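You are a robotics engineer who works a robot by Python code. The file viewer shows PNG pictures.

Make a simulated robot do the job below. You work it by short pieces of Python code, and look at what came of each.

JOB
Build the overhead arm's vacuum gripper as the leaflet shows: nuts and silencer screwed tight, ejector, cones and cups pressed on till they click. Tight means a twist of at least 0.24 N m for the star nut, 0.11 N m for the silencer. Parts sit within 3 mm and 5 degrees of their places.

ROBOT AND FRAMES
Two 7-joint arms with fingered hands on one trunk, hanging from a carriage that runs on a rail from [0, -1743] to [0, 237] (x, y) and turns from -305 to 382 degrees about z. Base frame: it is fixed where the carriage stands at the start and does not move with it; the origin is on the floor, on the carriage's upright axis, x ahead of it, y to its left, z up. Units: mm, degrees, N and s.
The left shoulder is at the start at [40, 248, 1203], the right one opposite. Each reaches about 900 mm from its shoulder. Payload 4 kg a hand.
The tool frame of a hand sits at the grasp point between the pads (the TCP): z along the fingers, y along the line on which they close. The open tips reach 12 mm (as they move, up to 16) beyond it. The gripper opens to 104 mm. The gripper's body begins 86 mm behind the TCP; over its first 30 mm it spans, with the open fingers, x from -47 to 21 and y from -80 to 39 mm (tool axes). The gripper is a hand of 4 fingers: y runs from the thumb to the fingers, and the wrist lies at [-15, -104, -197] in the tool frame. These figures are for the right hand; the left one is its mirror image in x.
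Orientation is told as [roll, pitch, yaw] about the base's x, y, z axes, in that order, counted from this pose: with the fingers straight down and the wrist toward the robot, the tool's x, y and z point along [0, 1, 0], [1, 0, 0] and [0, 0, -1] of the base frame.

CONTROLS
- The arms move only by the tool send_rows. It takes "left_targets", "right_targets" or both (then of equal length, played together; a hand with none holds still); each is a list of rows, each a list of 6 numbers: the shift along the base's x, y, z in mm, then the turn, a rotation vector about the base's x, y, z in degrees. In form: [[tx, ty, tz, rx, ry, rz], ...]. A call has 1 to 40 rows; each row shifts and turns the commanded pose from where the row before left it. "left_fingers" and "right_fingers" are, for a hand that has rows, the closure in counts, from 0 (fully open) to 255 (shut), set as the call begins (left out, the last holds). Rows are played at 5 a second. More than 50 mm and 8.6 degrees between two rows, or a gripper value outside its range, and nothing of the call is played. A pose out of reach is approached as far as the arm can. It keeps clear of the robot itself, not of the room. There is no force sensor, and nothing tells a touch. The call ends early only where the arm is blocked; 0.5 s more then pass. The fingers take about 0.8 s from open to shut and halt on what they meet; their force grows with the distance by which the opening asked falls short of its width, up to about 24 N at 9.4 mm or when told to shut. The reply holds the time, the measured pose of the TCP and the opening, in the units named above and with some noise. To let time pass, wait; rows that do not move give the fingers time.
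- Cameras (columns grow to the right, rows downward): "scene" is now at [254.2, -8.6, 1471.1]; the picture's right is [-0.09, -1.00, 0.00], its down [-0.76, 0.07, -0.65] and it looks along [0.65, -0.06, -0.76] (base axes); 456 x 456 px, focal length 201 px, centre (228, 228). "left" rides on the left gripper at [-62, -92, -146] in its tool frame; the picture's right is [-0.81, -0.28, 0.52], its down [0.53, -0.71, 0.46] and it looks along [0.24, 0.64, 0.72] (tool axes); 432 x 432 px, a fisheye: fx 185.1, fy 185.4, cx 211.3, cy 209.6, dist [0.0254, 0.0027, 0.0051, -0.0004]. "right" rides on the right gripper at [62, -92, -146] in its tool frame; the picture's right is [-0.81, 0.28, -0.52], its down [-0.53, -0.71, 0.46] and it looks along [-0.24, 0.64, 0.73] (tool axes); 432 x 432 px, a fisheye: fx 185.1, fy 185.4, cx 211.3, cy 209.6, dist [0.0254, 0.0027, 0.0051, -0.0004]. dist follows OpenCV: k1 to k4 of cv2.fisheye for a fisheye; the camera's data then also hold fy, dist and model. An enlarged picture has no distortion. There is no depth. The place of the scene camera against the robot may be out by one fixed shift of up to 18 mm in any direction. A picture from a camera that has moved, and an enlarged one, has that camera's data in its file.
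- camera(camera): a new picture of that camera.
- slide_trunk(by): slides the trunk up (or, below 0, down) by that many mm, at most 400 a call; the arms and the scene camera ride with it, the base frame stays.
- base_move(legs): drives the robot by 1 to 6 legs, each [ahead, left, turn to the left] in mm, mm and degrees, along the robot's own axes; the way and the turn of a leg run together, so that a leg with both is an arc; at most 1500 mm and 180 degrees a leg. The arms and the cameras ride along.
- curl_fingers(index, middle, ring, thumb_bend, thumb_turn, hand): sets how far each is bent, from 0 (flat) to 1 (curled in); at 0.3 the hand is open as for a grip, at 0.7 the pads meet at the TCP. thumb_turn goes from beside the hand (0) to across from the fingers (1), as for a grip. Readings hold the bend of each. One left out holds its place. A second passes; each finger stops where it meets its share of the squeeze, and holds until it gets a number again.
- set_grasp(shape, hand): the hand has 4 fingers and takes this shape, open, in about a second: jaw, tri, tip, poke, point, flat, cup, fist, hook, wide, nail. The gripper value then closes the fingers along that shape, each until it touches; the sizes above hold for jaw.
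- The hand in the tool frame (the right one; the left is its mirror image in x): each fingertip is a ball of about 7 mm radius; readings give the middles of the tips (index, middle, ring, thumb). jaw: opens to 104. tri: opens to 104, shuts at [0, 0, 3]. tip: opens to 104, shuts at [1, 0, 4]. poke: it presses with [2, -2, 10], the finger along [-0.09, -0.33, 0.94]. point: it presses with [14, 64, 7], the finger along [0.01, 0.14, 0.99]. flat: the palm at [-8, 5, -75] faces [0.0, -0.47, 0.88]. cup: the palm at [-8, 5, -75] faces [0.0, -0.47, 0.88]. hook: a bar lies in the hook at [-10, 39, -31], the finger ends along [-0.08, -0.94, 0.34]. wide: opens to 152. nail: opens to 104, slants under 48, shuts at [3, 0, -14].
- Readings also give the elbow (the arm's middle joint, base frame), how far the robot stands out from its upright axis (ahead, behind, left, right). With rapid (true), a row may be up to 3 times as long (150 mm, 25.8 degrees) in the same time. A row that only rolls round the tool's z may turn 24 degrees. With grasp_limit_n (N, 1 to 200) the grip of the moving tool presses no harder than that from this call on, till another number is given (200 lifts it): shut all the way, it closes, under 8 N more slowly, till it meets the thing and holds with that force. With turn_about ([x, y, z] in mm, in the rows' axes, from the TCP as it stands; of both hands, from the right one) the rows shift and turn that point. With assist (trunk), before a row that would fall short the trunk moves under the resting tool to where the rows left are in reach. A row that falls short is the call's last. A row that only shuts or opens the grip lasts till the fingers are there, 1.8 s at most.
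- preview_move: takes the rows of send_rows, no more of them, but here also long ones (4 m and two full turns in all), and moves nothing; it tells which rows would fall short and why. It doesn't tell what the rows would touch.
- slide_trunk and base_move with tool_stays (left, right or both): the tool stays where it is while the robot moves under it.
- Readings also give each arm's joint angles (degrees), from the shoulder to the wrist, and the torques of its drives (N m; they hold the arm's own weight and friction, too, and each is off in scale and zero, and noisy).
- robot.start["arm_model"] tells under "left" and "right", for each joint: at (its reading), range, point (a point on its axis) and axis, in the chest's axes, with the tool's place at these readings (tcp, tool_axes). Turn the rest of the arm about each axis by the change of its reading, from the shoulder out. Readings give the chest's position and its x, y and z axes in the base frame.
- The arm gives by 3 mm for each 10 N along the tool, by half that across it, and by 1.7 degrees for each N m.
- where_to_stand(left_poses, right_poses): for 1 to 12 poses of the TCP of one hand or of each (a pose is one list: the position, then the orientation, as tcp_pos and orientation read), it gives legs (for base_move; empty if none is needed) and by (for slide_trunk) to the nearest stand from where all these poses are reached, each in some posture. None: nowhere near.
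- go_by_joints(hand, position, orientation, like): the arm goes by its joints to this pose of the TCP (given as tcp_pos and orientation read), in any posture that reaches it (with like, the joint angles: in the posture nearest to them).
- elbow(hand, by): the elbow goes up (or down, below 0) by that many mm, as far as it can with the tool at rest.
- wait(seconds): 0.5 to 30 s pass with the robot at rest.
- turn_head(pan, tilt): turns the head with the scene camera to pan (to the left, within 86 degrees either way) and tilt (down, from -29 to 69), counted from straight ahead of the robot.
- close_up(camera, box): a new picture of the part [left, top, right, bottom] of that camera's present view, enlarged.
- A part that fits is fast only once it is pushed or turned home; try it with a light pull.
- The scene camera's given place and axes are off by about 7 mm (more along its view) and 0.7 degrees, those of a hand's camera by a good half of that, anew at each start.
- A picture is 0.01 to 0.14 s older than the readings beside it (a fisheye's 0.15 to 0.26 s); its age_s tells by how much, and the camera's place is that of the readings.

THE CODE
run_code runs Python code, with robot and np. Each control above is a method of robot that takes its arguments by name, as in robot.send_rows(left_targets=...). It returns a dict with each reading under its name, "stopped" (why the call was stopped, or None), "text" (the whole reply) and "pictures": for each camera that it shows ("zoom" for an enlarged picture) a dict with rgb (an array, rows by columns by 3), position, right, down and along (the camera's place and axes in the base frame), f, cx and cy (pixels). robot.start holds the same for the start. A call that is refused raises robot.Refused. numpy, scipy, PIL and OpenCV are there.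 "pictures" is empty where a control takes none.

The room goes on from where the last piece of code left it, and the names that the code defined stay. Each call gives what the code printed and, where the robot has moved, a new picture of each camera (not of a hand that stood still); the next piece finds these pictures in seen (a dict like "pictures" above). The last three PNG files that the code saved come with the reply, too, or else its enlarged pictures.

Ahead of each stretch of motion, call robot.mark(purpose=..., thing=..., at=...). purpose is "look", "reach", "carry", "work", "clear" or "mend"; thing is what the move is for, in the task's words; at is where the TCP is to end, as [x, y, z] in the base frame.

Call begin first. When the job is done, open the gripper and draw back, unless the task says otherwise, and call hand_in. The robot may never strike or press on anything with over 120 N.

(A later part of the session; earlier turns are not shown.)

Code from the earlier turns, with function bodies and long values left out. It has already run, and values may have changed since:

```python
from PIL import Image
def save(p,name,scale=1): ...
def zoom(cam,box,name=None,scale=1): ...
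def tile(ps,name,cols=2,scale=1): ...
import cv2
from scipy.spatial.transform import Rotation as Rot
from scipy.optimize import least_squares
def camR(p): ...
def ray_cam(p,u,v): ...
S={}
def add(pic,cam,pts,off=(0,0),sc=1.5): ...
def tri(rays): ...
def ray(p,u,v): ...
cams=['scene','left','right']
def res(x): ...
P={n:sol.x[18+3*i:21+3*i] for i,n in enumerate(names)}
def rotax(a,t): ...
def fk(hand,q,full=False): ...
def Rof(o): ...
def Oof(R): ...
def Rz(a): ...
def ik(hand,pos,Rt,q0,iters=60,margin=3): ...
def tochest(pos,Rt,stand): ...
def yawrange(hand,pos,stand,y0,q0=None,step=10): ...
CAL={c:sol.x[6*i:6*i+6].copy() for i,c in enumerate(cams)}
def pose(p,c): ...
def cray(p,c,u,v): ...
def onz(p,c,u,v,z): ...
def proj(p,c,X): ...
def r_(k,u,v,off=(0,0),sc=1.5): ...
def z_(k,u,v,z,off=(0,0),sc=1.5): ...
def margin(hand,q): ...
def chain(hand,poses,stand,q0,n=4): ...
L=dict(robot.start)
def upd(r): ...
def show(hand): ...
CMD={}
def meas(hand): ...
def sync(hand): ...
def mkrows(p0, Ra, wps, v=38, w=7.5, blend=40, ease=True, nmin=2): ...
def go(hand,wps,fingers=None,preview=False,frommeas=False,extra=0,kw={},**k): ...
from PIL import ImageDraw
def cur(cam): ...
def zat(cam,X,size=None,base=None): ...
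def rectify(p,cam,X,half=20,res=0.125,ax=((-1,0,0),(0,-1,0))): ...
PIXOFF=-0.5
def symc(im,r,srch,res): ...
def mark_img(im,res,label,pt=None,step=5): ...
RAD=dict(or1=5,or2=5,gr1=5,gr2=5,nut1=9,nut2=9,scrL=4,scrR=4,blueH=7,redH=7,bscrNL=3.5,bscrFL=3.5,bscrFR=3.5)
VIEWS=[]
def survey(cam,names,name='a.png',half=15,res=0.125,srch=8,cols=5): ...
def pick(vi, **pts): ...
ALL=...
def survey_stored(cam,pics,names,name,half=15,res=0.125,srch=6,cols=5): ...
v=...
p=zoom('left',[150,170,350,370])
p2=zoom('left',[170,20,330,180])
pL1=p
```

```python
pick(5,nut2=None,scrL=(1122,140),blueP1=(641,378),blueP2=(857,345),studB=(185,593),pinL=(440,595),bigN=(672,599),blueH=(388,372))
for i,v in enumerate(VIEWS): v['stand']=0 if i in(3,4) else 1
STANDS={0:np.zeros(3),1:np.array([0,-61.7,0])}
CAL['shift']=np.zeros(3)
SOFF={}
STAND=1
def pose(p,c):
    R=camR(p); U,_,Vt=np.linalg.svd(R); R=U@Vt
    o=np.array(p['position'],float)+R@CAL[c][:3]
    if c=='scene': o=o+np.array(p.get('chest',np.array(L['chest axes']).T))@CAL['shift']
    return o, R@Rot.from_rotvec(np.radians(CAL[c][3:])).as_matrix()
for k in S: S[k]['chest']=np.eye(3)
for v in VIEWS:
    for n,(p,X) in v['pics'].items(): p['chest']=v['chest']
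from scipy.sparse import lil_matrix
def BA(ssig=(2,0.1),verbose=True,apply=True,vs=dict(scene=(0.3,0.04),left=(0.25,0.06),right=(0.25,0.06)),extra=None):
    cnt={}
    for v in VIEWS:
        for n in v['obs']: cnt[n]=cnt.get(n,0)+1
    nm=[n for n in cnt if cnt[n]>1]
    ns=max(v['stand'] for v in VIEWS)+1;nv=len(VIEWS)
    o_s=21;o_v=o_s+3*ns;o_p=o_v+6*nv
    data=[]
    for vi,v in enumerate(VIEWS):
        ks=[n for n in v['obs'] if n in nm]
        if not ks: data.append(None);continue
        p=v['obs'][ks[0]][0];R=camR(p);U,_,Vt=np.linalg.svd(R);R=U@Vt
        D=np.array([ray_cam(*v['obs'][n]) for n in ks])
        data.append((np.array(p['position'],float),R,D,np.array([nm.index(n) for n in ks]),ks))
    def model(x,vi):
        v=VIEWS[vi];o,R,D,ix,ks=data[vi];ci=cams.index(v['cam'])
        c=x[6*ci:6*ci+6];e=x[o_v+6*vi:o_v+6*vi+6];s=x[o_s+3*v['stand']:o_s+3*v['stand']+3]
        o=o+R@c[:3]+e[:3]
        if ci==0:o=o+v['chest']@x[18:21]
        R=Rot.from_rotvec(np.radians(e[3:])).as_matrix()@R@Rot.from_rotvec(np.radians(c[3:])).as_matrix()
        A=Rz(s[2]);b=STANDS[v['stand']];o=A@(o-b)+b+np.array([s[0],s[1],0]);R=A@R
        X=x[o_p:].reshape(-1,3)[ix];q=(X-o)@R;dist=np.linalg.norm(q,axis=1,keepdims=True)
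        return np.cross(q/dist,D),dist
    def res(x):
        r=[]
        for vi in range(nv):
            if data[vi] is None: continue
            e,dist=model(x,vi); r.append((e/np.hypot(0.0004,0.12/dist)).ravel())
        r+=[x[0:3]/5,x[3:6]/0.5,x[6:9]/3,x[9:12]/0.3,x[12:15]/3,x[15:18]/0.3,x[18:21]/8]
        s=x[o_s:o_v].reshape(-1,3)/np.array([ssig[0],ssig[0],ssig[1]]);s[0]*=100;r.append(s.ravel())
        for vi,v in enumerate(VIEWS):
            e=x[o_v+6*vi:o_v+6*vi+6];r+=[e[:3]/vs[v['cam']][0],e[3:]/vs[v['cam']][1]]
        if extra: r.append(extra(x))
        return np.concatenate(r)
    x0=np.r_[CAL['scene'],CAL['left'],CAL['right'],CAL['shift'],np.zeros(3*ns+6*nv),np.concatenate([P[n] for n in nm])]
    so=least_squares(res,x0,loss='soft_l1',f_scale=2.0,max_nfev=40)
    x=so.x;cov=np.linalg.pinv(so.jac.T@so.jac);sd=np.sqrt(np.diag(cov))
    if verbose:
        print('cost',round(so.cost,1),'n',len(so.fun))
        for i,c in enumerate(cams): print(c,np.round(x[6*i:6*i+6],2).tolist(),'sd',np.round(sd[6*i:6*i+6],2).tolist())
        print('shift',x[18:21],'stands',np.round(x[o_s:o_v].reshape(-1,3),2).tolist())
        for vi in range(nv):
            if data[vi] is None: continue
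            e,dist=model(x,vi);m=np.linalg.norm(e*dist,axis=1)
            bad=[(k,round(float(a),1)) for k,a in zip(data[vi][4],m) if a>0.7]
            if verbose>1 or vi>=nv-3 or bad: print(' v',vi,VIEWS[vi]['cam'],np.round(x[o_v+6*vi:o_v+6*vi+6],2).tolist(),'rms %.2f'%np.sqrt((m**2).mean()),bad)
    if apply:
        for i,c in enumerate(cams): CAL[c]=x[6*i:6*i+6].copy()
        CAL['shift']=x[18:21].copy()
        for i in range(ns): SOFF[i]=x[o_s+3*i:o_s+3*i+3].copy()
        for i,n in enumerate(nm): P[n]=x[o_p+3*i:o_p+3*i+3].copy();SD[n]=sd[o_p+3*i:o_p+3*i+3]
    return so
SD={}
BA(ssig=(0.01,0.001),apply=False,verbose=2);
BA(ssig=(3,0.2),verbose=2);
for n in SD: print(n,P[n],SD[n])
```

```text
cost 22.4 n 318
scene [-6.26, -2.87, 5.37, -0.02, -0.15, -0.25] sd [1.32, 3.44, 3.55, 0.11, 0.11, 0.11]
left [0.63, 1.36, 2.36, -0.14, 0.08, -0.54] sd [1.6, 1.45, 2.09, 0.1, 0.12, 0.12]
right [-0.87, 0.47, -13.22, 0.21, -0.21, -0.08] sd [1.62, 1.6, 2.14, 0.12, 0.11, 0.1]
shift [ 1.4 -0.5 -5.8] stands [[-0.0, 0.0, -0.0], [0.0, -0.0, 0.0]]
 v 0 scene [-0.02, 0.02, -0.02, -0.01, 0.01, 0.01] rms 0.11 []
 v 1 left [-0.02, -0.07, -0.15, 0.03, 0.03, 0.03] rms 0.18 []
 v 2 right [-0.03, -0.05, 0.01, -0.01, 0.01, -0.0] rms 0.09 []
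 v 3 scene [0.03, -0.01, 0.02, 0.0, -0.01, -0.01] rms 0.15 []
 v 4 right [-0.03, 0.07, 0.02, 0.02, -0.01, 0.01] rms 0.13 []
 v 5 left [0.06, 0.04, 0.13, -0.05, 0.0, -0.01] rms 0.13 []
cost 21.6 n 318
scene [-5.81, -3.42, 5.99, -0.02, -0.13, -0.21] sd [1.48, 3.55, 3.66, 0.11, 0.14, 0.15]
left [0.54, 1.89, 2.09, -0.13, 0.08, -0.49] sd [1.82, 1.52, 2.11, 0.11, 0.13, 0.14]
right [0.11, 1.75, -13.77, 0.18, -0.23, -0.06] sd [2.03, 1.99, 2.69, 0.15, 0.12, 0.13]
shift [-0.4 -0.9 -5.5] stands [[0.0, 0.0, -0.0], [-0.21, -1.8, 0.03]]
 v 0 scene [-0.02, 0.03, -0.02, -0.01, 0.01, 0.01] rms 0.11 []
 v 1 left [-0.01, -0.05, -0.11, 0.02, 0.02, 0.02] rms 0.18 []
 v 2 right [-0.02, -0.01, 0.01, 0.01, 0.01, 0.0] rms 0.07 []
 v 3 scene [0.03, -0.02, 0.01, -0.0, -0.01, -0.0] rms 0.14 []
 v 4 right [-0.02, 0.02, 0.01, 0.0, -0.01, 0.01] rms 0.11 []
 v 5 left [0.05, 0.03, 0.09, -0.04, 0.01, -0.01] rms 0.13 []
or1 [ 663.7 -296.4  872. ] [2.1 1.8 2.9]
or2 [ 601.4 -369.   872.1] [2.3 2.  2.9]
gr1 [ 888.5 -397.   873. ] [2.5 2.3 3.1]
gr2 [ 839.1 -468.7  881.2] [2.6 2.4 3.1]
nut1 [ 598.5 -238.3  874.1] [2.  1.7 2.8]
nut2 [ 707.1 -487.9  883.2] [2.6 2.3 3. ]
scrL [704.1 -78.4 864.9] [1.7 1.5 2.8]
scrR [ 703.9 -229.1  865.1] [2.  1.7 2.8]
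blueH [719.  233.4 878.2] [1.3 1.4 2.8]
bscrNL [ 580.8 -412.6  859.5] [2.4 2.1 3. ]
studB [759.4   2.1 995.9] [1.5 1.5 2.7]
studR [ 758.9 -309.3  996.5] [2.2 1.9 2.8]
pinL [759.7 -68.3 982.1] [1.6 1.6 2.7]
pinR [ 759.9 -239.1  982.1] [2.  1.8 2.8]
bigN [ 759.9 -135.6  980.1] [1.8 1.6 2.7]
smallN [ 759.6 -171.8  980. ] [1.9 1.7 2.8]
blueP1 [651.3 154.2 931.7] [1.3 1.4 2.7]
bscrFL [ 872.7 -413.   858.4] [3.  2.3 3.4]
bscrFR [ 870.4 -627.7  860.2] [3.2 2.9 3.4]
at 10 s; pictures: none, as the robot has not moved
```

```python
def tipsW(hand):
    p,R=meas(hand);return p+np.array(L[hand+'_fingertips'])@R.T
def overlay(p,cam,balls=[],pts=[],lines=[],sc=2):
    I=Image.fromarray(np.asarray(p['rgb']).astype('uint8'));I=I.resize((int(I.width*sc),int(I.height*sc)),Image.BICUBIC);d=ImageDraw.Draw(I)
    o,R=pose(p,cam)
    for X,r in balls:
        n=(X-o)/np.linalg.norm(X-o);a=np.cross(n,[0.3,0.2,1]);a/=np.linalg.norm(a);b=np.cross(n,a)
        th=np.linspace(0,2*np.pi,36);uv=proj(p,cam,X+r*(np.outer(np.cos(th),a)+np.outer(np.sin(th),b)))*sc
        for q in uv: d.ellipse([q[0]-.7,q[1]-.7,q[0]+.7,q[1]+.7],fill=(255,255,0))
    for X in pts:
        q=proj(p,cam,np.array(X,float))*sc;d.line([(q[0]-4,q[1]),(q[0]+4,q[1])],fill=(255,0,255));d.line([(q[0],q[1]-4),(q[0],q[1]+4)],fill=(255,0,255))
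    for Ls in lines:
        uv=proj(p,cam,np.array(Ls,float))*sc;d.line([tuple(q) for q in uv],fill=(255,0,0))
    return np.array(I)
def bright(p,g=0.6):
    q=dict(p);q['rgb']=(255*(np.asarray(p['rgb'])/255.)**g).astype('uint8');return q
T=tipsW('left')
a=zat('left',T[0]*.5+T[1]*.5,72);b=zat('left',T[3],72);c=zat('scene',T[[0,1,3]].mean(0),60)
TR=tipsW('right');d=zat('right',TR[1],72);e=zat('right',TR[3],72)
bl=[(t,7) for t in T];br=[(t,7) for t in TR]
tile([overlay(bright(a),'left',bl,sc=1.5),overlay(bright(b),'left',bl,sc=1.5),overlay(bright(d),'right',br,sc=1.5),overlay(bright(e),'right',br,sc=1.5)],'a.png',2)
Image.fromarray(overlay(bright(c),'scene',bl)).save('b.png')
```

```text
at 10 s; pictures: a.png, b.png
```

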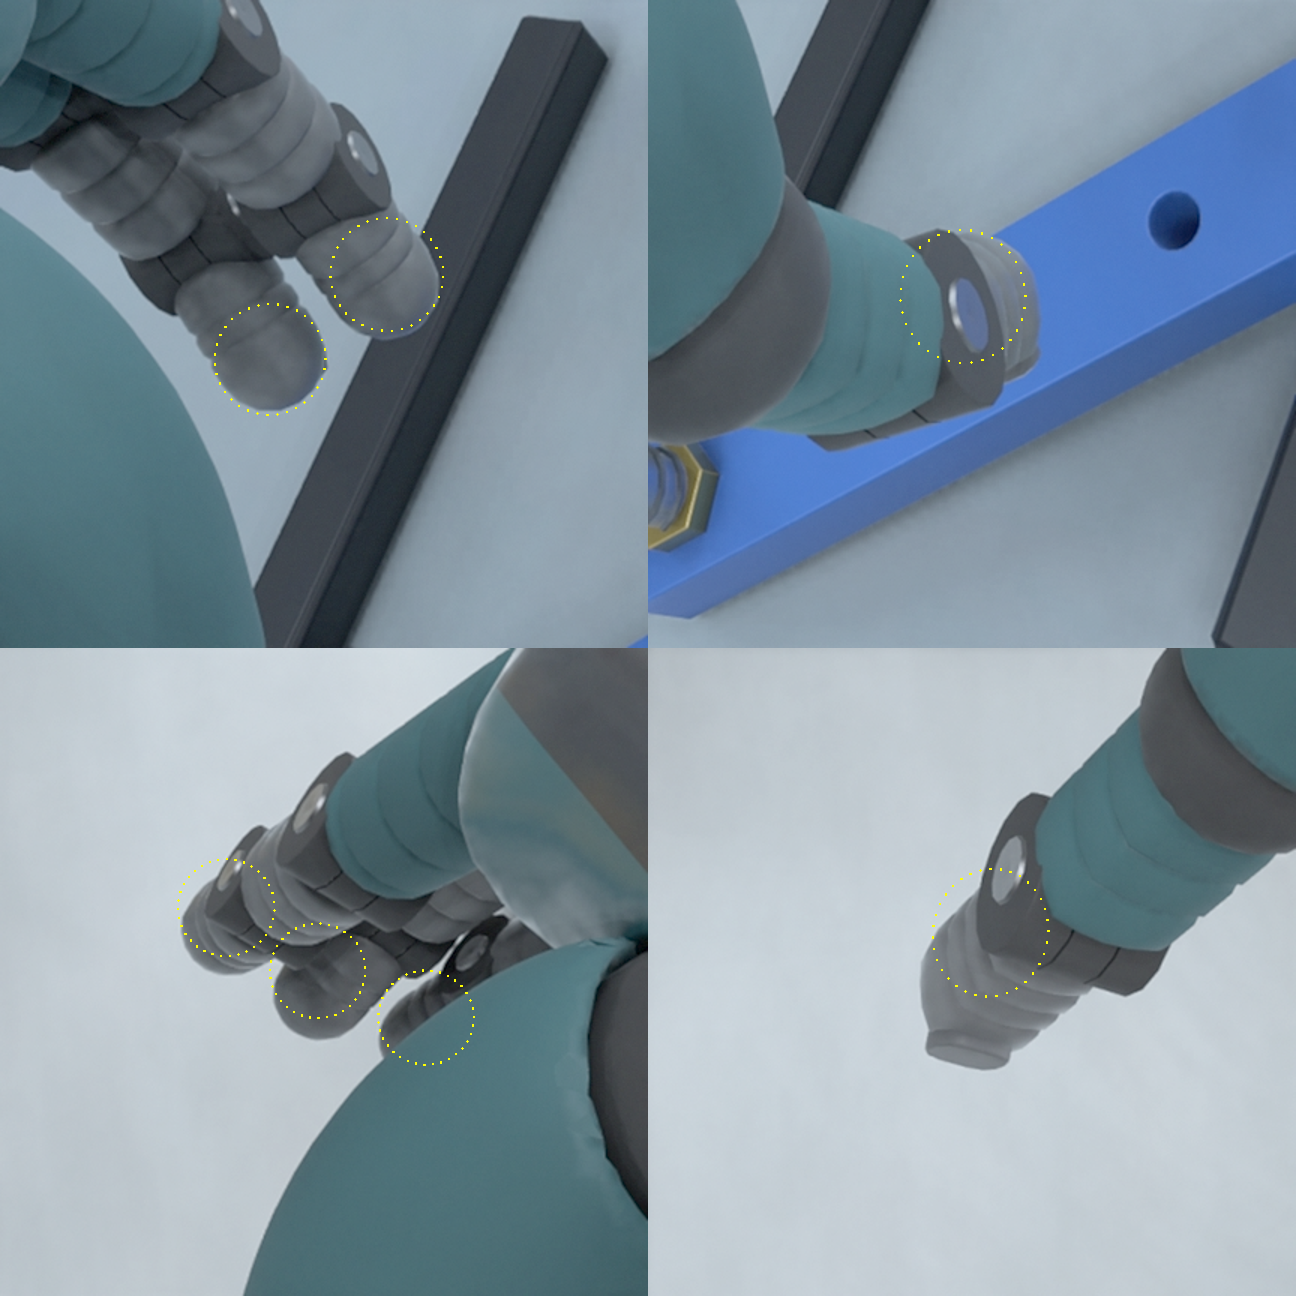

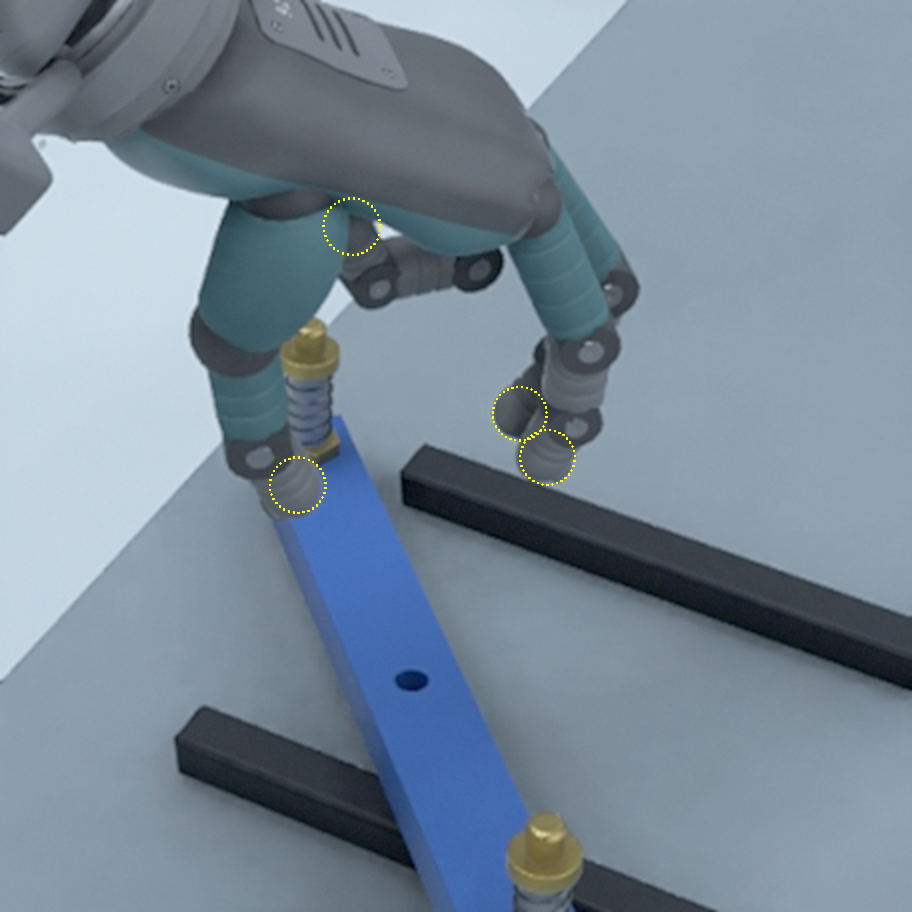

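```python
c['chest']=np.array(L['chest axes']).T
FIX=[('left',a,382/1.5,282/1.5,T[0],0.6),('left',a,270/1.5,356/1.5,T[1],0.6),
     ('right',d,230/1.5,(926-648)/1.5,TR[0],0.7),('right',d,324/1.5,(990-648)/1.5,TR[1],0.7),
     ('scene',c,545/2,455/2,T[0],0.7),('scene',c,518/2,412/2,T[1],0.7)]
def extra(x):
    r=[]
    for cam,p,u,v,X,sg in FIX:
        ci=cams.index(cam);cc=x[6*ci:6*ci+6];R=camR(p);o=p['position']+R@cc[:3]
        if ci==0:o=o+p['chest']@x[18:21]
        R=R@Rot.from_rotvec(np.radians(cc[3:])).as_matrix()
        r.append(np.cross(R.T@(X-o),ray_cam(p,u,v))/sg)
    return np.concatenate(r)
import inspect
src_old="r+=[x[0:3]/5,x[3:6]/0.5,x[6:9]/3,x[9:12]/0.3,x[12:15]/3,x[15:18]/0.3,x[18:21]/8]"
BA_SRC='''
def BA(ssig=(1.0,0.05),verbose=True,apply=True,vs=dict(scene=(0.2,0.03),left=(0.2,0.05),right=(0.2,0.05)),only=None):
    cnt={}
    for v in VIEWS:
        for n in v['obs']: cnt[n]=cnt.get(n,0)+1
    nm=[n for n in cnt if cnt[n]>1]
    ns=max(v['stand'] for v in VIEWS)+1;nv=len(VIEWS)
    o_s=21;o_v=o_s+3*ns;o_p=o_v+6*nv
    data=[]
    for vi,v in enumerate(VIEWS):
        ks=[n for n in v['obs'] if n in nm]
        if not ks: data.append(None);continue
        p=v['obs'][ks[0]][0];R=camR(p);U,_,Vt=np.linalg.svd(R);R=U@Vt
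        D=np.array([ray_cam(*v['obs'][n]) for n in ks])
        data.append((np.array(p['position'],float),R,D,np.array([nm.index(n) for n in ks]),ks))
    def rv(a):
        a=np.radians(a);K=np.array([[0,-a[2],a[1]],[a[2],0,-a[0]],[-a[1],a[0],0]]);return np.eye(3)+K+K@K/2
    def model(x,vi):
        v=VIEWS[vi];o,R,D,ix,ks=data[vi];ci=cams.index(v['cam'])
        c=x[6*ci:6*ci+6];e=x[o_v+6*vi:o_v+6*vi+6];s=x[o_s+3*v['stand']:o_s+3*v['stand']+3]
        o=o+R@c[:3]+e[:3]
        if ci==0:o=o+v['chest']@x[18:21]
        R=rv(e[3:])@R@rv(c[3:])
        A=rv(np.array([0,0,s[2]]));b=STANDS[v['stand']];o=A@(o-b)+b+np.array([s[0],s[1],0]);R=A@R
        X=x[o_p:].reshape(-1,3)[ix];q=(X-o)@R;dist=np.linalg.norm(q,axis=1,keepdims=True)
        return np.cross(q/dist,D),dist
    def res(x):
        r=[]
        for vi in range(nv):
            if data[vi] is None: continue
            e,dist=model(x,vi); r.append((e/np.hypot(0.0003,0.1/dist)).ravel())
        h=np.array([2.5,2.5,7])
        r+=[x[0:3]/np.array([4,4,12]),x[3:6]/0.5,x[6:9]/h,x[9:12]/0.3,x[12:15]/h,x[15:18]/0.3,x[18:21]/8]
        s=x[o_s:o_v].reshape(-1,3)/np.array([ssig[0],ssig[0],ssig[1]]);s[0]*=100;r.append(s.ravel())
        for vi,v in enumerate(VIEWS):
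            e=x[o_v+6*vi:o_v+6*vi+6];r+=[e[:3]/vs[v['cam']][0],e[3:]/vs[v['cam']][1]]
        r.append(extra(x))
        return np.concatenate(r)
    x0=np.r_[CAL['scene'],CAL['left'],CAL['right'],CAL['shift'],np.zeros(3*ns+6*nv),np.concatenate([P[n] for n in nm])]
    so=least_squares(res,x0,loss='soft_l1',f_scale=2.0,max_nfev=15,x_scale='jac')
    x=so.x;cov=np.linalg.pinv(so.jac.T@so.jac);sd=np.sqrt(np.diag(cov))
    if verbose:
        print('cost',round(so.cost,1),'n',len(so.fun))
        for i,c in enumerate(cams): print(c,np.round(x[6*i:6*i+6],2).tolist(),'sd',np.round(sd[6*i:6*i+6],2).tolist())
        print('shift',x[18:21],'stands',np.round(x[o_s:o_v].reshape(-1,3),2).tolist())
        for vi in range(nv):
            if data[vi] is None: continue
            e,dist=model(x,vi);m=np.linalg.norm(e*dist,axis=1)
            bad=[(k,round(float(a),1)) for k,a in zip(data[vi][4],m) if a>0.7]
            if verbose>1 or vi>=nv-2 or bad: print(' v',vi,VIEWS[vi]['cam'],np.round(x[o_v+6*vi:o_v+6*vi+6],2).tolist(),'rms %.2f'%np.sqrt((m**2).mean()),bad)
    if apply:
        for i,c in enumerate(cams): CAL[c]=x[6*i:6*i+6].copy()
        CAL['shift']=x[18:21].copy()
        for i in range(ns): SOFF[i]=x[o_s+3*i:o_s+3*i+3].copy()
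        for i,n in enumerate(nm): P[n]=x[o_p+3*i:o_p+3*i+3].copy();SD[n]=sd[o_p+3*i:o_p+3*i+3]
    return so
'''
exec(BA_SRC)
VIEWS[3]['obs']['blueP2']=(S['sa'],97/1.5,139/1.5)
VIEWS[3]['obs']['redP1']=(S['sb'],(896-684)/1.5,170/1.5)
pick(5,redP1=(1140,342))
BA(verbose=2)
for n in SD: print(n,P[n],SD[n])
d_=P['blueP2']-P['blueP1'];print(np.linalg.norm(d_),np.degrees(np.arctan2(d_[1],d_[0])),np.degrees(np.arcsin(d_[2]/np.linalg.norm(d_))))
cr=lambda p,cam,u,v,sc=1:cray(p,cam,u/sc,v/sc)
print('rail1 L top front',tri([cr(c,'scene',175,741,2),cr(pL1,'left',291,347,1.6)]))
print('rail1 L bot front',tri([cr(c,'scene',178,771,2),cr(pL1,'left',293,361,1.6)]))
print('rail2 R bot front',tri([cr(S['sa'],'scene',594,201,1.5),cr(a,'left',609,60,1.5)]))
print('bar near corner top/bot',tri([cr(S['sa'],'scene',457,506,1.5),cr(pL1,'left',492,125,1.6)]),tri([cr(S['sa'],'scene',468,530,1.5),cr(pL1,'left',493,141,1.6)]))
```

```text
cost 28.3 n 348
scene [-6.47, -2.73, 6.63, -0.06, -0.15, -0.33] sd [1.11, 3.39, 3.63, 0.08, 0.07, 0.08]
left [0.9, 1.51, 2.64, -0.15, 0.07, -0.6] sd [0.49, 0.52, 0.96, 0.07, 0.09, 0.08]
right [-0.58, -0.55, -13.06, 0.19, -0.21, -0.17] sd [0.62, 0.58, 1.14, 0.1, 0.08, 0.06]
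shift [ 1.4 -1.  -5.2] stands [[-0.0, 0.0, -0.0], [0.04, -0.47, 0.02]]
 v 0 scene [0.01, 0.03, -0.05, 0.0, 0.01, 0.01] rms 0.11 []
 v 1 left [0.02, -0.05, -0.16, 0.03, 0.03, 0.03] rms 0.18 []
 v 2 right [-0.04, -0.04, 0.03, -0.01, -0.0, -0.0] rms 0.08 []
 v 3 scene [0.02, -0.0, 0.08, -0.01, -0.02, -0.01] rms 0.14 []
 v 4 right [-0.03, 0.01, -0.04, 0.0, 0.02, -0.0] rms 0.12 []
 v 5 left [0.01, 0.04, 0.15, -0.05, -0.0, -0.02] rms 0.11 []
or1 [ 664.7 -295.1  872.8] [1.2 0.7 0.9]
or2 [ 602.6 -367.6  873.1] [1.2 0.7 1. ]
gr1 [ 889.4 -395.3  873.8] [1.4 0.9 1. ]
gr2 [ 840.1 -466.8  882.1] [1.4 0.9 1. ]
nut1 [ 599.6 -237.2  874.9] [1.1 0.6 0.9]
nut2 [ 708.3 -486.1  884.2] [1.3 0.8 1. ]
scrL [704.8 -77.5 865.4] [1.  0.6 0.9]
scrR [ 704.8 -227.9  865.8] [1.1 0.7 0.9]
blueH [719.2 233.8 878.2] [0.9 0.7 1. ]
bscrNL [ 582.1 -411.1  860.5] [1.3 0.7 1. ]
studB [759.9   3.1 996.1] [0.9 0.6 0.8]
studR [ 759.8 -307.7  997. ] [1.2 0.7 0.9]
pinL [760.3 -67.2 982.3] [1.  0.6 0.8]
pinR [ 760.6 -237.6  982.6] [1.2 0.6 0.9]
bigN [ 760.5 -134.3  980.4] [1.  0.6 0.8]
smallN [ 760.3 -170.5  980.4] [1.1 0.6 0.9]
blueP1 [651.8 154.7 931.7] [0.8 0.6 0.8]
bscrFL [ 873.6 -411.2  859.2] [1.9 0.9 1.5]
bscrFR [ 871.8 -625.6  861.1] [1.7 1.2 1.3]
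blueP2 [800.5 313.3 911.5] [2.1 1.1 2.2]
redP1 [896.2   1.  911.2] [1.1 0.8 0.9]
218.29890480799705 46.83492924226384 -5.319113239821497
rail1 L top front [680.8 282.8 868.1]
rail1 L bot front [685.2 289.7 847.1]
rail2 R bot front [803.4 119.  849.2]
bar near corner top/bot [624.1 152.7 890.3] [623.4 152.6 873.5]
at 10 s; pictures: none, as the robot has not moved
```

```python
def boxlines(c,ex,ey,ez,lx,ly,z0,z1):
    out=[]
    for z in (z0,z1):
        out.append([c+ex*a*lx/2+ey*b*ly/2+ez*z for a,b in((-1,-1),(1,-1),(1,1),(-1,1),(-1,-1))])
    for a,b in((-1,-1),(1,-1),(1,1),(-1,1)): out.append([c+ex*a*lx/2+ey*b*ly/2+ez*z for z in (z0,z1)])
    return out
ex=d_/np.linalg.norm(d_);ey=np.cross([0,0,1],ex);ey/=np.linalg.norm(ey);ez=np.cross(ex,ey)
pz=zoom('left',[175,185,345,355])
top=rectify(pz,'left',P['blueH'],130,0.25,ax=(ey,ex))[420:620]
side=rectify(pz,'left',P['blueH']+ey*12.5,130,0.25,ax=(-ez,ex))[420:620]
def grid(im,res,step=10):
    I=Image.fromarray(im.copy());d=ImageDraw.Draw(I);h,w=im.shape[:2]
    for i in range(-50,51):
        x=(w-1)/2+i*step/res;y=(h-1)/2+i*step/res
        for j in range(-50,51):
            yy=(h-1)/2+j*step/res
            if 0<=x<w and 0<=yy<h: d.ellipse([x-1,yy-1,x+1,yy+1],fill=(255,0,255) if i==0 or j==0 else (255,255,0))
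    return np.array(I)
Image.fromarray(np.vstack([grid(top,.25),grid(side,.25)])).save('a.png')
sc_=zat('scene',P['blueH'],76);sc_['chest']=np.array(L['chest axes']).T
Image.fromarray(overlay(sc_,'scene',lines=boxlines(P['blueH'],ex,ey,ez,244,25,0,-15))).save('b.png')
```

```text
at 10 s; pictures: a.png, b.png
```

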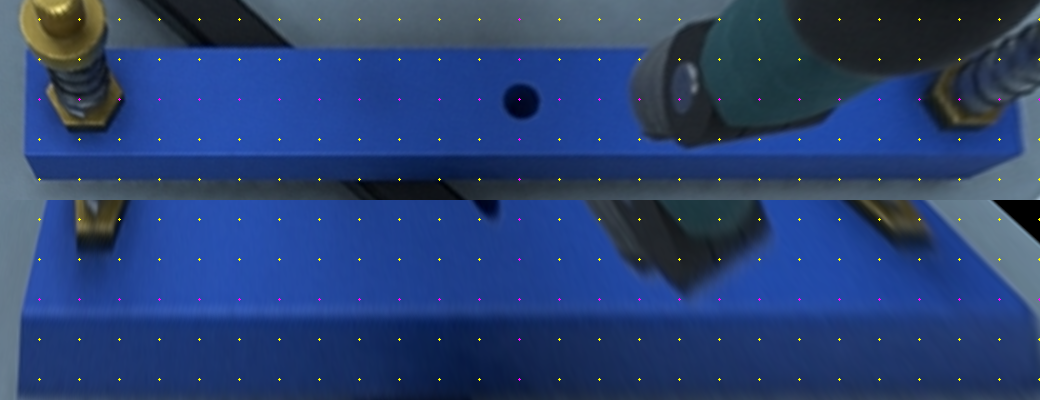

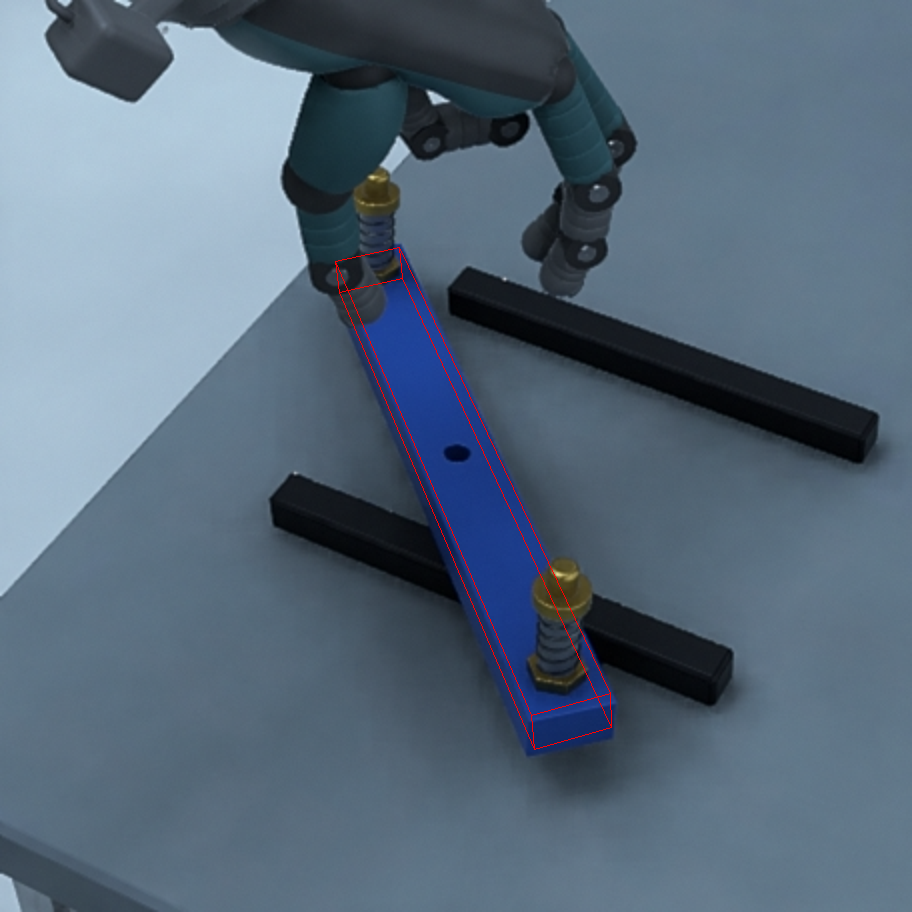

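```python
Rg=rotax([0,1,0],7.6)@Rof([0,0,-43.45])
pg=P['blueH']+Rg@np.array([8,0,1.5])
print(pg,Oof(Rg))
robot.mark(purpose='reach',thing='blue bar',at=pg.tolist())
go('left',[(pg-Rg[:,2]*35,Rg),(pg,Rg)],fingers=158,frommeas=True,v=20,w=4,blend=20)
T=tipsW('left');print(T)
def zs(X,size=76):
    p=zat('scene',X,size);p['chest']=np.array(L['chest axes']).T;return p
def look2(hand,X,hs=90,ss=76,name='a.png',balls=False,pts=[],lines=[],g=0.8,sc=1.5):
    global zh,zsn
    zh=zat(hand,X,hs);zsn=zs(X,ss)
    bl=[(t,7) for t in tipsW(hand)] if balls else []
    A=overlay(bright(zh,g),hand,bl,pts,lines,sc=sc*456/432);B=overlay(bright(zsn,g),'scene',bl,pts,lines,sc=sc)
    n=min(A.shape[0],B.shape[0]);Image.fromarray(np.hstack([A[:n,:n],B[:n,:n]])).save(name)
look2('left',pg,pts=[P['blueH']])
```

```text
[724.5 239.6 876. ] [ -5.2   5.5 -43.7]
rows 6 err [-1.6 -1.3 -0.8] [0.1, -0.25, 0.18]
["left joints allow a turn about the tool's z of: [50.0, -170.0]"]
t 11.1 left [722.9, 238.3, 875.2] [-5.0, 5.4, -43.5] w 38.4 q [32.4, 73.8, -35.8, 72.2, 98.2, -58.1, -31.7]
   tips [[-9.0, 27.2, 4.3], [9.2, 26.7, 3.8], [24.3, -6.7, -56.2], [0.1, -28.1, 2.3]] tq [12.66, 15.18, 7.36, 1.88, 0.23, 0.55, 0.02]
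[[735.9 213.1 869.2]
 [747.9 226.7 868.1]
 [741.8 260.5 929.5]
 [702.4 257.6 875.6]]
at 11 s; pictures: scene, left, a.png
```

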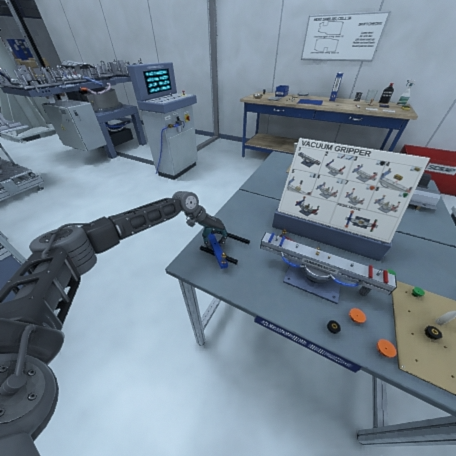

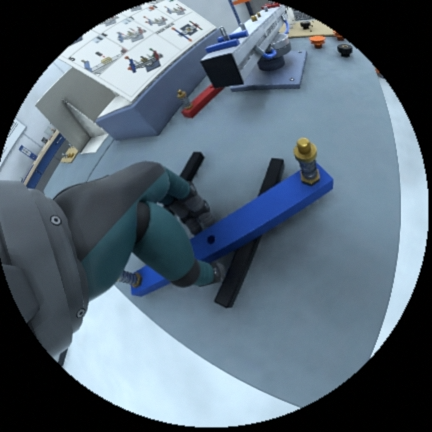

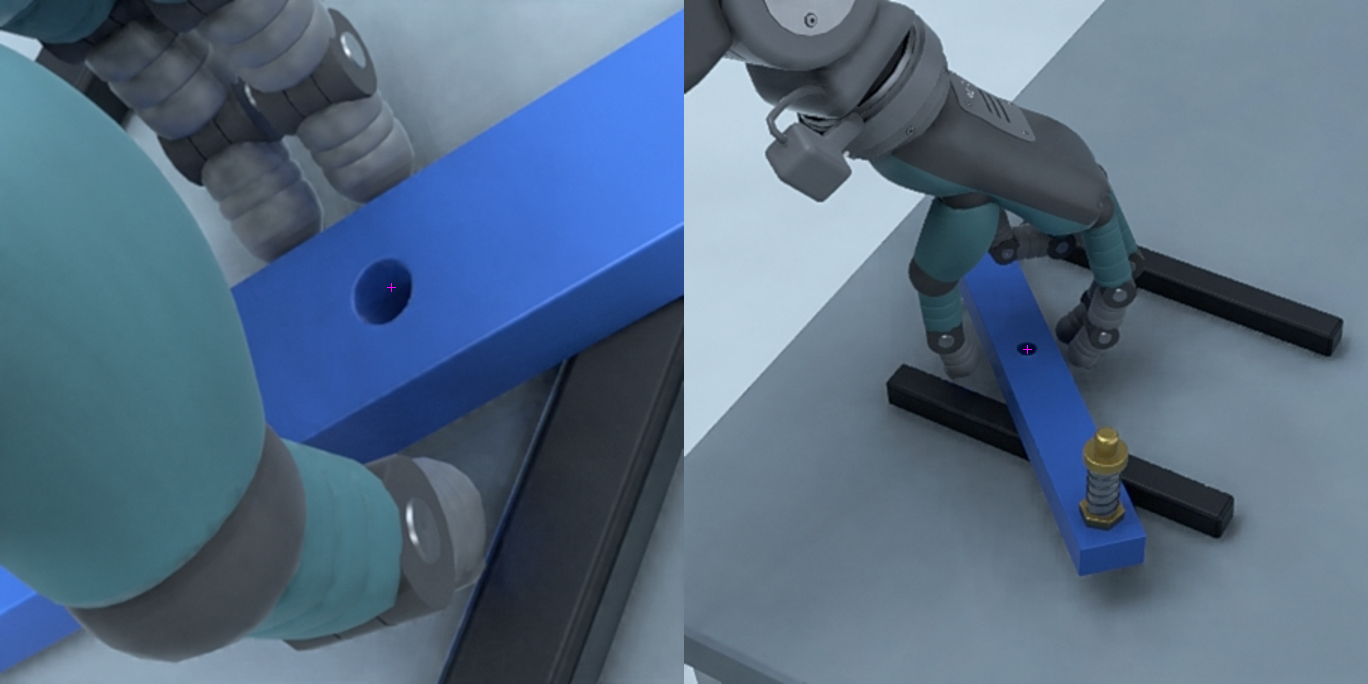

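```python
_survey=survey
def survey(cam,names,name='a.png',**k):
    v=_survey(cam,names,name,**k);v['chest']=np.array(L['chest axes']).T;v['stand']=STAND
    for n,(p,X) in v['pics'].items(): p['chest']=v['chest']
    return v
survey('left',['blueH','blueP1','scrL','scrR','redP1','nut1','or1'],'a.png',srch=4,cols=4);
```

```text
view 6 left ['blueH', 'blueP1', 'scrL', 'scrR', 'redP1', 'nut1', 'or1']
at 11 s; pictures: a.png
```

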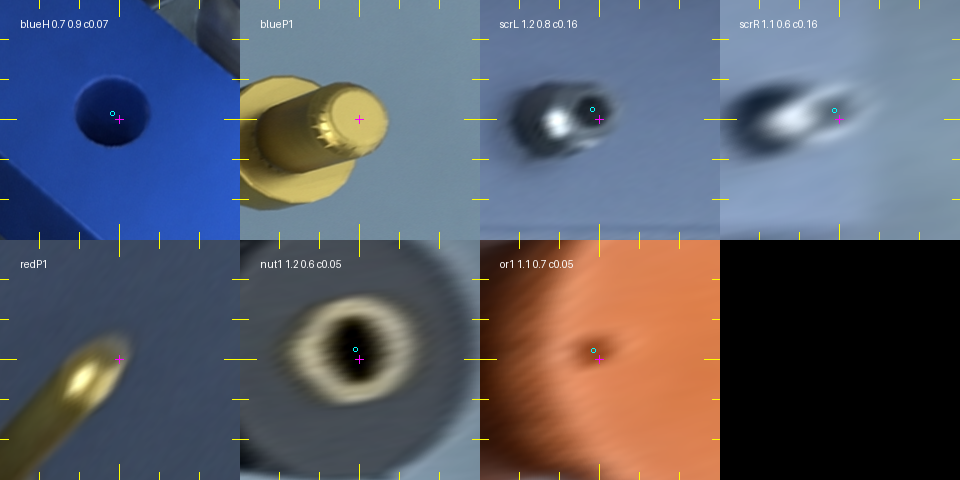

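```python
pick(6,blueH=(113,110),blueP1=(359,115))
BA()
for n in ['blueH','studB','studR','blueP1']: print(n,P[n],SD[n])
def grip(hand,val,limit=None,n=1):
    kw={} if limit is None else dict(grasp_limit_n=limit)
    r=upd(robot.send_rows(**{hand+'_targets':[[0.]*6]*n,hand+'_fingers':int(val)},**kw));show(hand);return r
grip('left',255)
robot.mark(purpose='carry',thing='blue bar',at=[767,3,985])
p0=CMD['left'][0]
go('left',[(p0+[0,0,25],CMD['left'][1]),(p0+[0,-10,90],[0,0,-45]),([735,185,1045],[0,0,-55])],v=25,w=5)
look2('left',meas('left')[0],hs=200,ss=90)
```

```text
cost 34.5 n 372
scene [-6.92, -0.81, 8.56, -0.02, -0.17, -0.33] sd [1.08, 3.2, 3.46, 0.07, 0.07, 0.07]
left [1.11, 1.6, 3.4, -0.13, 0.04, -0.6] sd [0.47, 0.48, 0.91, 0.06, 0.08, 0.07]
right [-0.61, -0.45, -12.09, 0.23, -0.22, -0.17] sd [0.62, 0.56, 1.1, 0.1, 0.08, 0.06]
shift [ 1.9 -1.4 -3.1] stands [[-0.0, 0.0, -0.0], [0.13, -0.49, 0.02]]
 v 5 left [0.11, 0.16, 0.33, -0.02, -0.03, 0.01] rms 0.12 []
 v 6 left [-0.14, -0.1, -0.15, -0.02, 0.05, -0.04] rms 0.10 []
blueH [720.  234.  877.9] [0.8 0.7 0.9]
studB [760.6   3.3 995.7] [0.9 0.6 0.8]
studR [ 760.8 -307.6  996.5] [1.1 0.7 0.8]
blueP1 [652.4 154.9 931.5] [0.8 0.6 0.8]
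t 12.6 left [723.2, 238.3, 875.2] [-4.9, 5.4, -43.5] w 20.4 q [32.3, 73.9, -35.8, 72.3, 98.2, -58.0, -31.8]
   tips [[-8.7, 18.9, 4.4], [8.6, 19.3, 4.2], [24.5, -7.1, -60.7], [0.8, -18.0, 2.8]] tq [12.53, 16.0, 7.68, 1.89, 0.45, 0.4, 0.06]
rows 10 err [-1.7 -1.9  0.7] [0.08, 0.06, 0.2]
["left joints allow a turn about the tool's z of: [60.0, -190.0]"]
t 15.1 left [733.3, 183.1, 1045.7] [0.0, 0.1, -54.8] w 20.1 q [48.5, 72.1, -29.2, 78.8, 93.1, -75.7, -31.7]
   tips [[-8.7, 18.9, 4.4], [7.8, 18.0, 4.4], [25.4, -5.8, -66.0], [0.8, -18.0, 2.8]] tq [16.88, 11.67, 8.66, 2.57, 0.6, 0.85, 0.05]
at 15 s; pictures: scene, left, a.png
```

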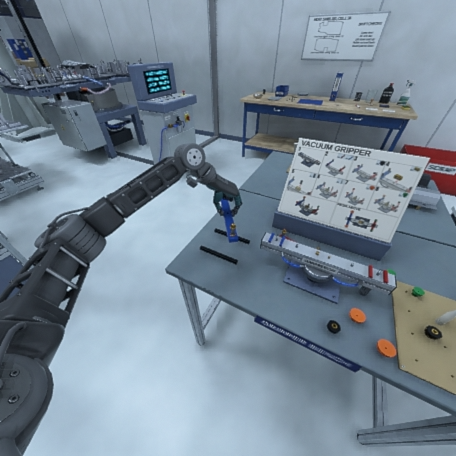

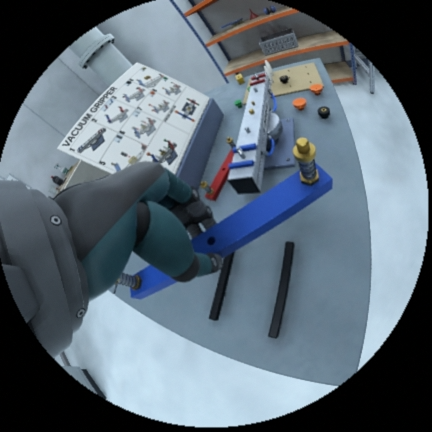

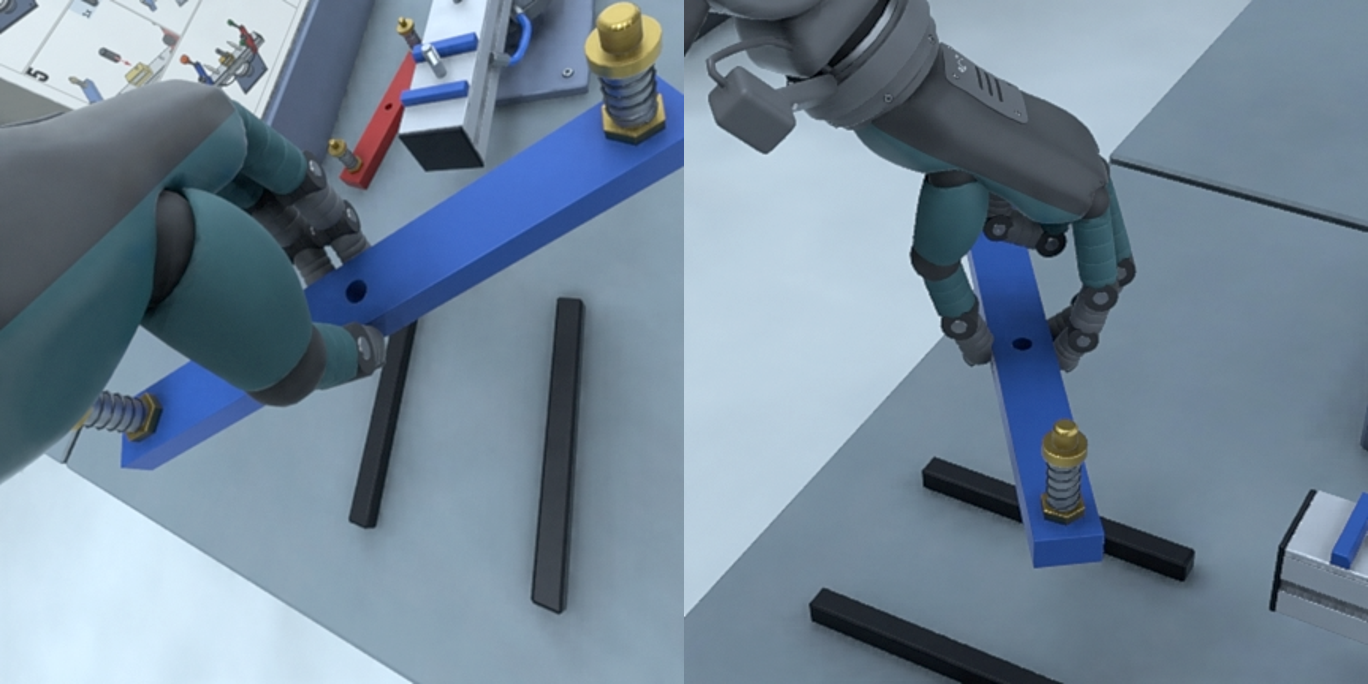

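```python
P['redH']=np.array([874,-70,866.]);P['redP2']=np.array([853,-141,911.])
survey('left',['studB','pinL','bigN','smallN','pinR','scrL','scrR','redP1','redH','redP2','nut1','or1'],'a.png',srch=4,cols=4);
robot.mark(purpose='carry',thing='blue bar',at=[767,3,985])
r=upd(robot.base_move(legs=[[0,0,-12.5]]));print(r['text'])
```

```text
view 7 left ['studB', 'pinL', 'bigN', 'smallN', 'pinR', 'scrL', 'scrR', 'redP1', 'redH', 'redP2', 'nut1', 'or1']
t: 16.3
left_tcp_pos: [768.0, 27.0, 1046.9]
left_orientation: [0.0, 0.0, -66.7]
left_grip_width: 19.5
left_shape: tri
left_bend: [0.61, 0.61, 1.0, 0.62, 1.0]
left_fingertips: [[-9.0, 17.2, 3.9], [7.8, 18.0, 4.4], [25.4, -4.5, -66.0], [0.8, -18.0, 2.8]]
left_joint angles: [48.5, 72.1, -29.3, 78.7, 93.1, -75.7, -31.7]
left_joint torques: [15.61, 12.21, 9.03, 2.9, 0.77, 1.01, -0.02]
left_elbow: [444.6, 298.4, 1144.5]
right_tcp_pos: [128.7, -603.2, 1197.5]
right_orientation: [-0.1, 0.2, -36.7]
right_grip_width: 103.7
right_shape: jaw
right_bend: [0.3, 0.3, 0.3, 0.3, 0.97]
right_fingertips: [[6.3, 58.5, 3.1], [-10.8, 58.8, 3.6], [-28.1, 59.4, -0.4], [0.4, -58.4, 2.0]]
right_joint angles: [21.2, 110.8, 4.8, 125.8, 100.2, -69.0, 37.6]
right_joint torques: [7.27, 10.53, 8.31, -4.76, -0.29, 0.57, 0.13]
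right_elbow: [-306.2, -517.0, 1324.4]
trunk travel left (down, up): [-325.0, 438.0]
robot x, y, heading: [-2.7, -60.6, -36.8]
stands out: [620.0, 94.0, 647.0, 631.0]
chest position: [-0.9, -61.3, 1202.6]
chest axes: [[0.8011, -0.5985, -0.0004], [0.5985, 0.8011, 0.0001], [0.0002, -0.0003, 1.0]]
head pan, tilt: [52.1, 41.9]
at 16 s; pictures: scene, right, left, a.png
```

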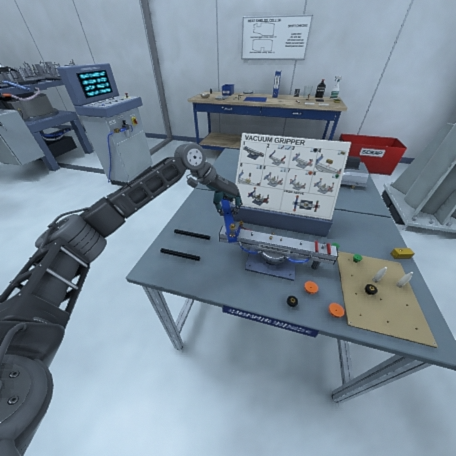

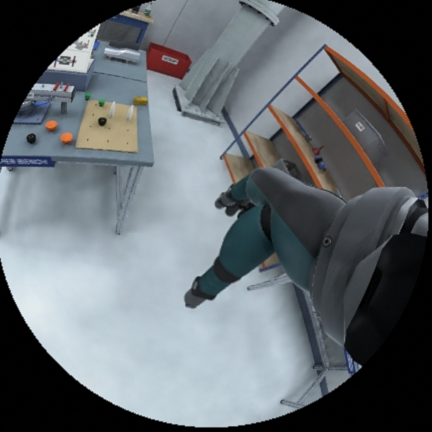

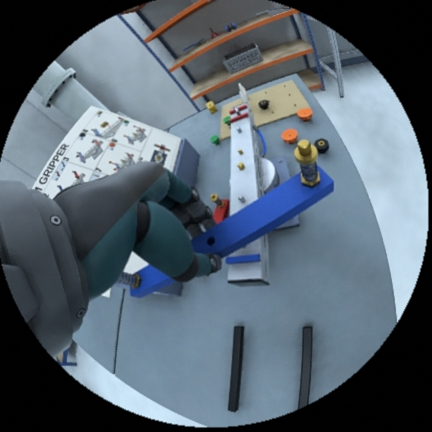

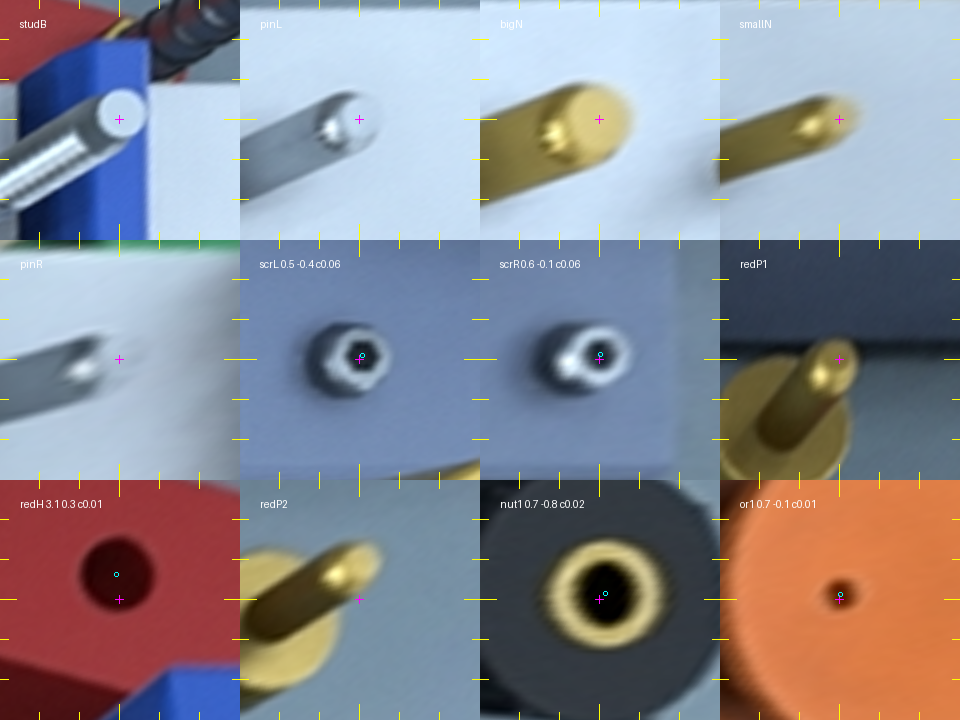

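```python
pick(7,studB=(121,113),pinL=(360,116),bigN=(603,117),smallN=(841,116),redP1=(838,355),redP2=(363,560),redH=(117,573))
STAND=2;STANDS[2]=np.array(L['chest position'])*[1,1,0]
pt,Rt=meas('left')
P['bH']=pt+Rt@[-7,0,-2];P['bP1']=pt+Rt@[-117,0,-45];P['bP2']=pt+Rt@[103,0,-45];RAD['bH']=7
survey('left',['bH','bP1','bP2','pinL','bigN','smallN','pinR','studR','scrR','redP2','nut1','or1','or2','gr1','nut2'],'a.png',srch=4,cols=5);
survey('scene',['bH','bP1','studB','pinL','bigN','smallN','pinR','studR','scrR','scrL','nut1','or1','or2','gr2','nut2'],'b.png',srch=4,cols=5);
```

```text
view 8 left ['bH', 'bP1', 'bP2', 'pinL', 'bigN', 'smallN', 'pinR', 'studR', 'scrR', 'redP2', 'nut1', 'or1', 'or2', 'gr1', 'nut2']
view 9 scene ['bH', 'bP1', 'studB', 'pinL', 'bigN', 'smallN', 'pinR', 'studR', 'scrR', 'scrL', 'nut1', 'or1', 'or2', 'gr2', 'nut2']
at 16 s; pictures: a.png, b.png
```

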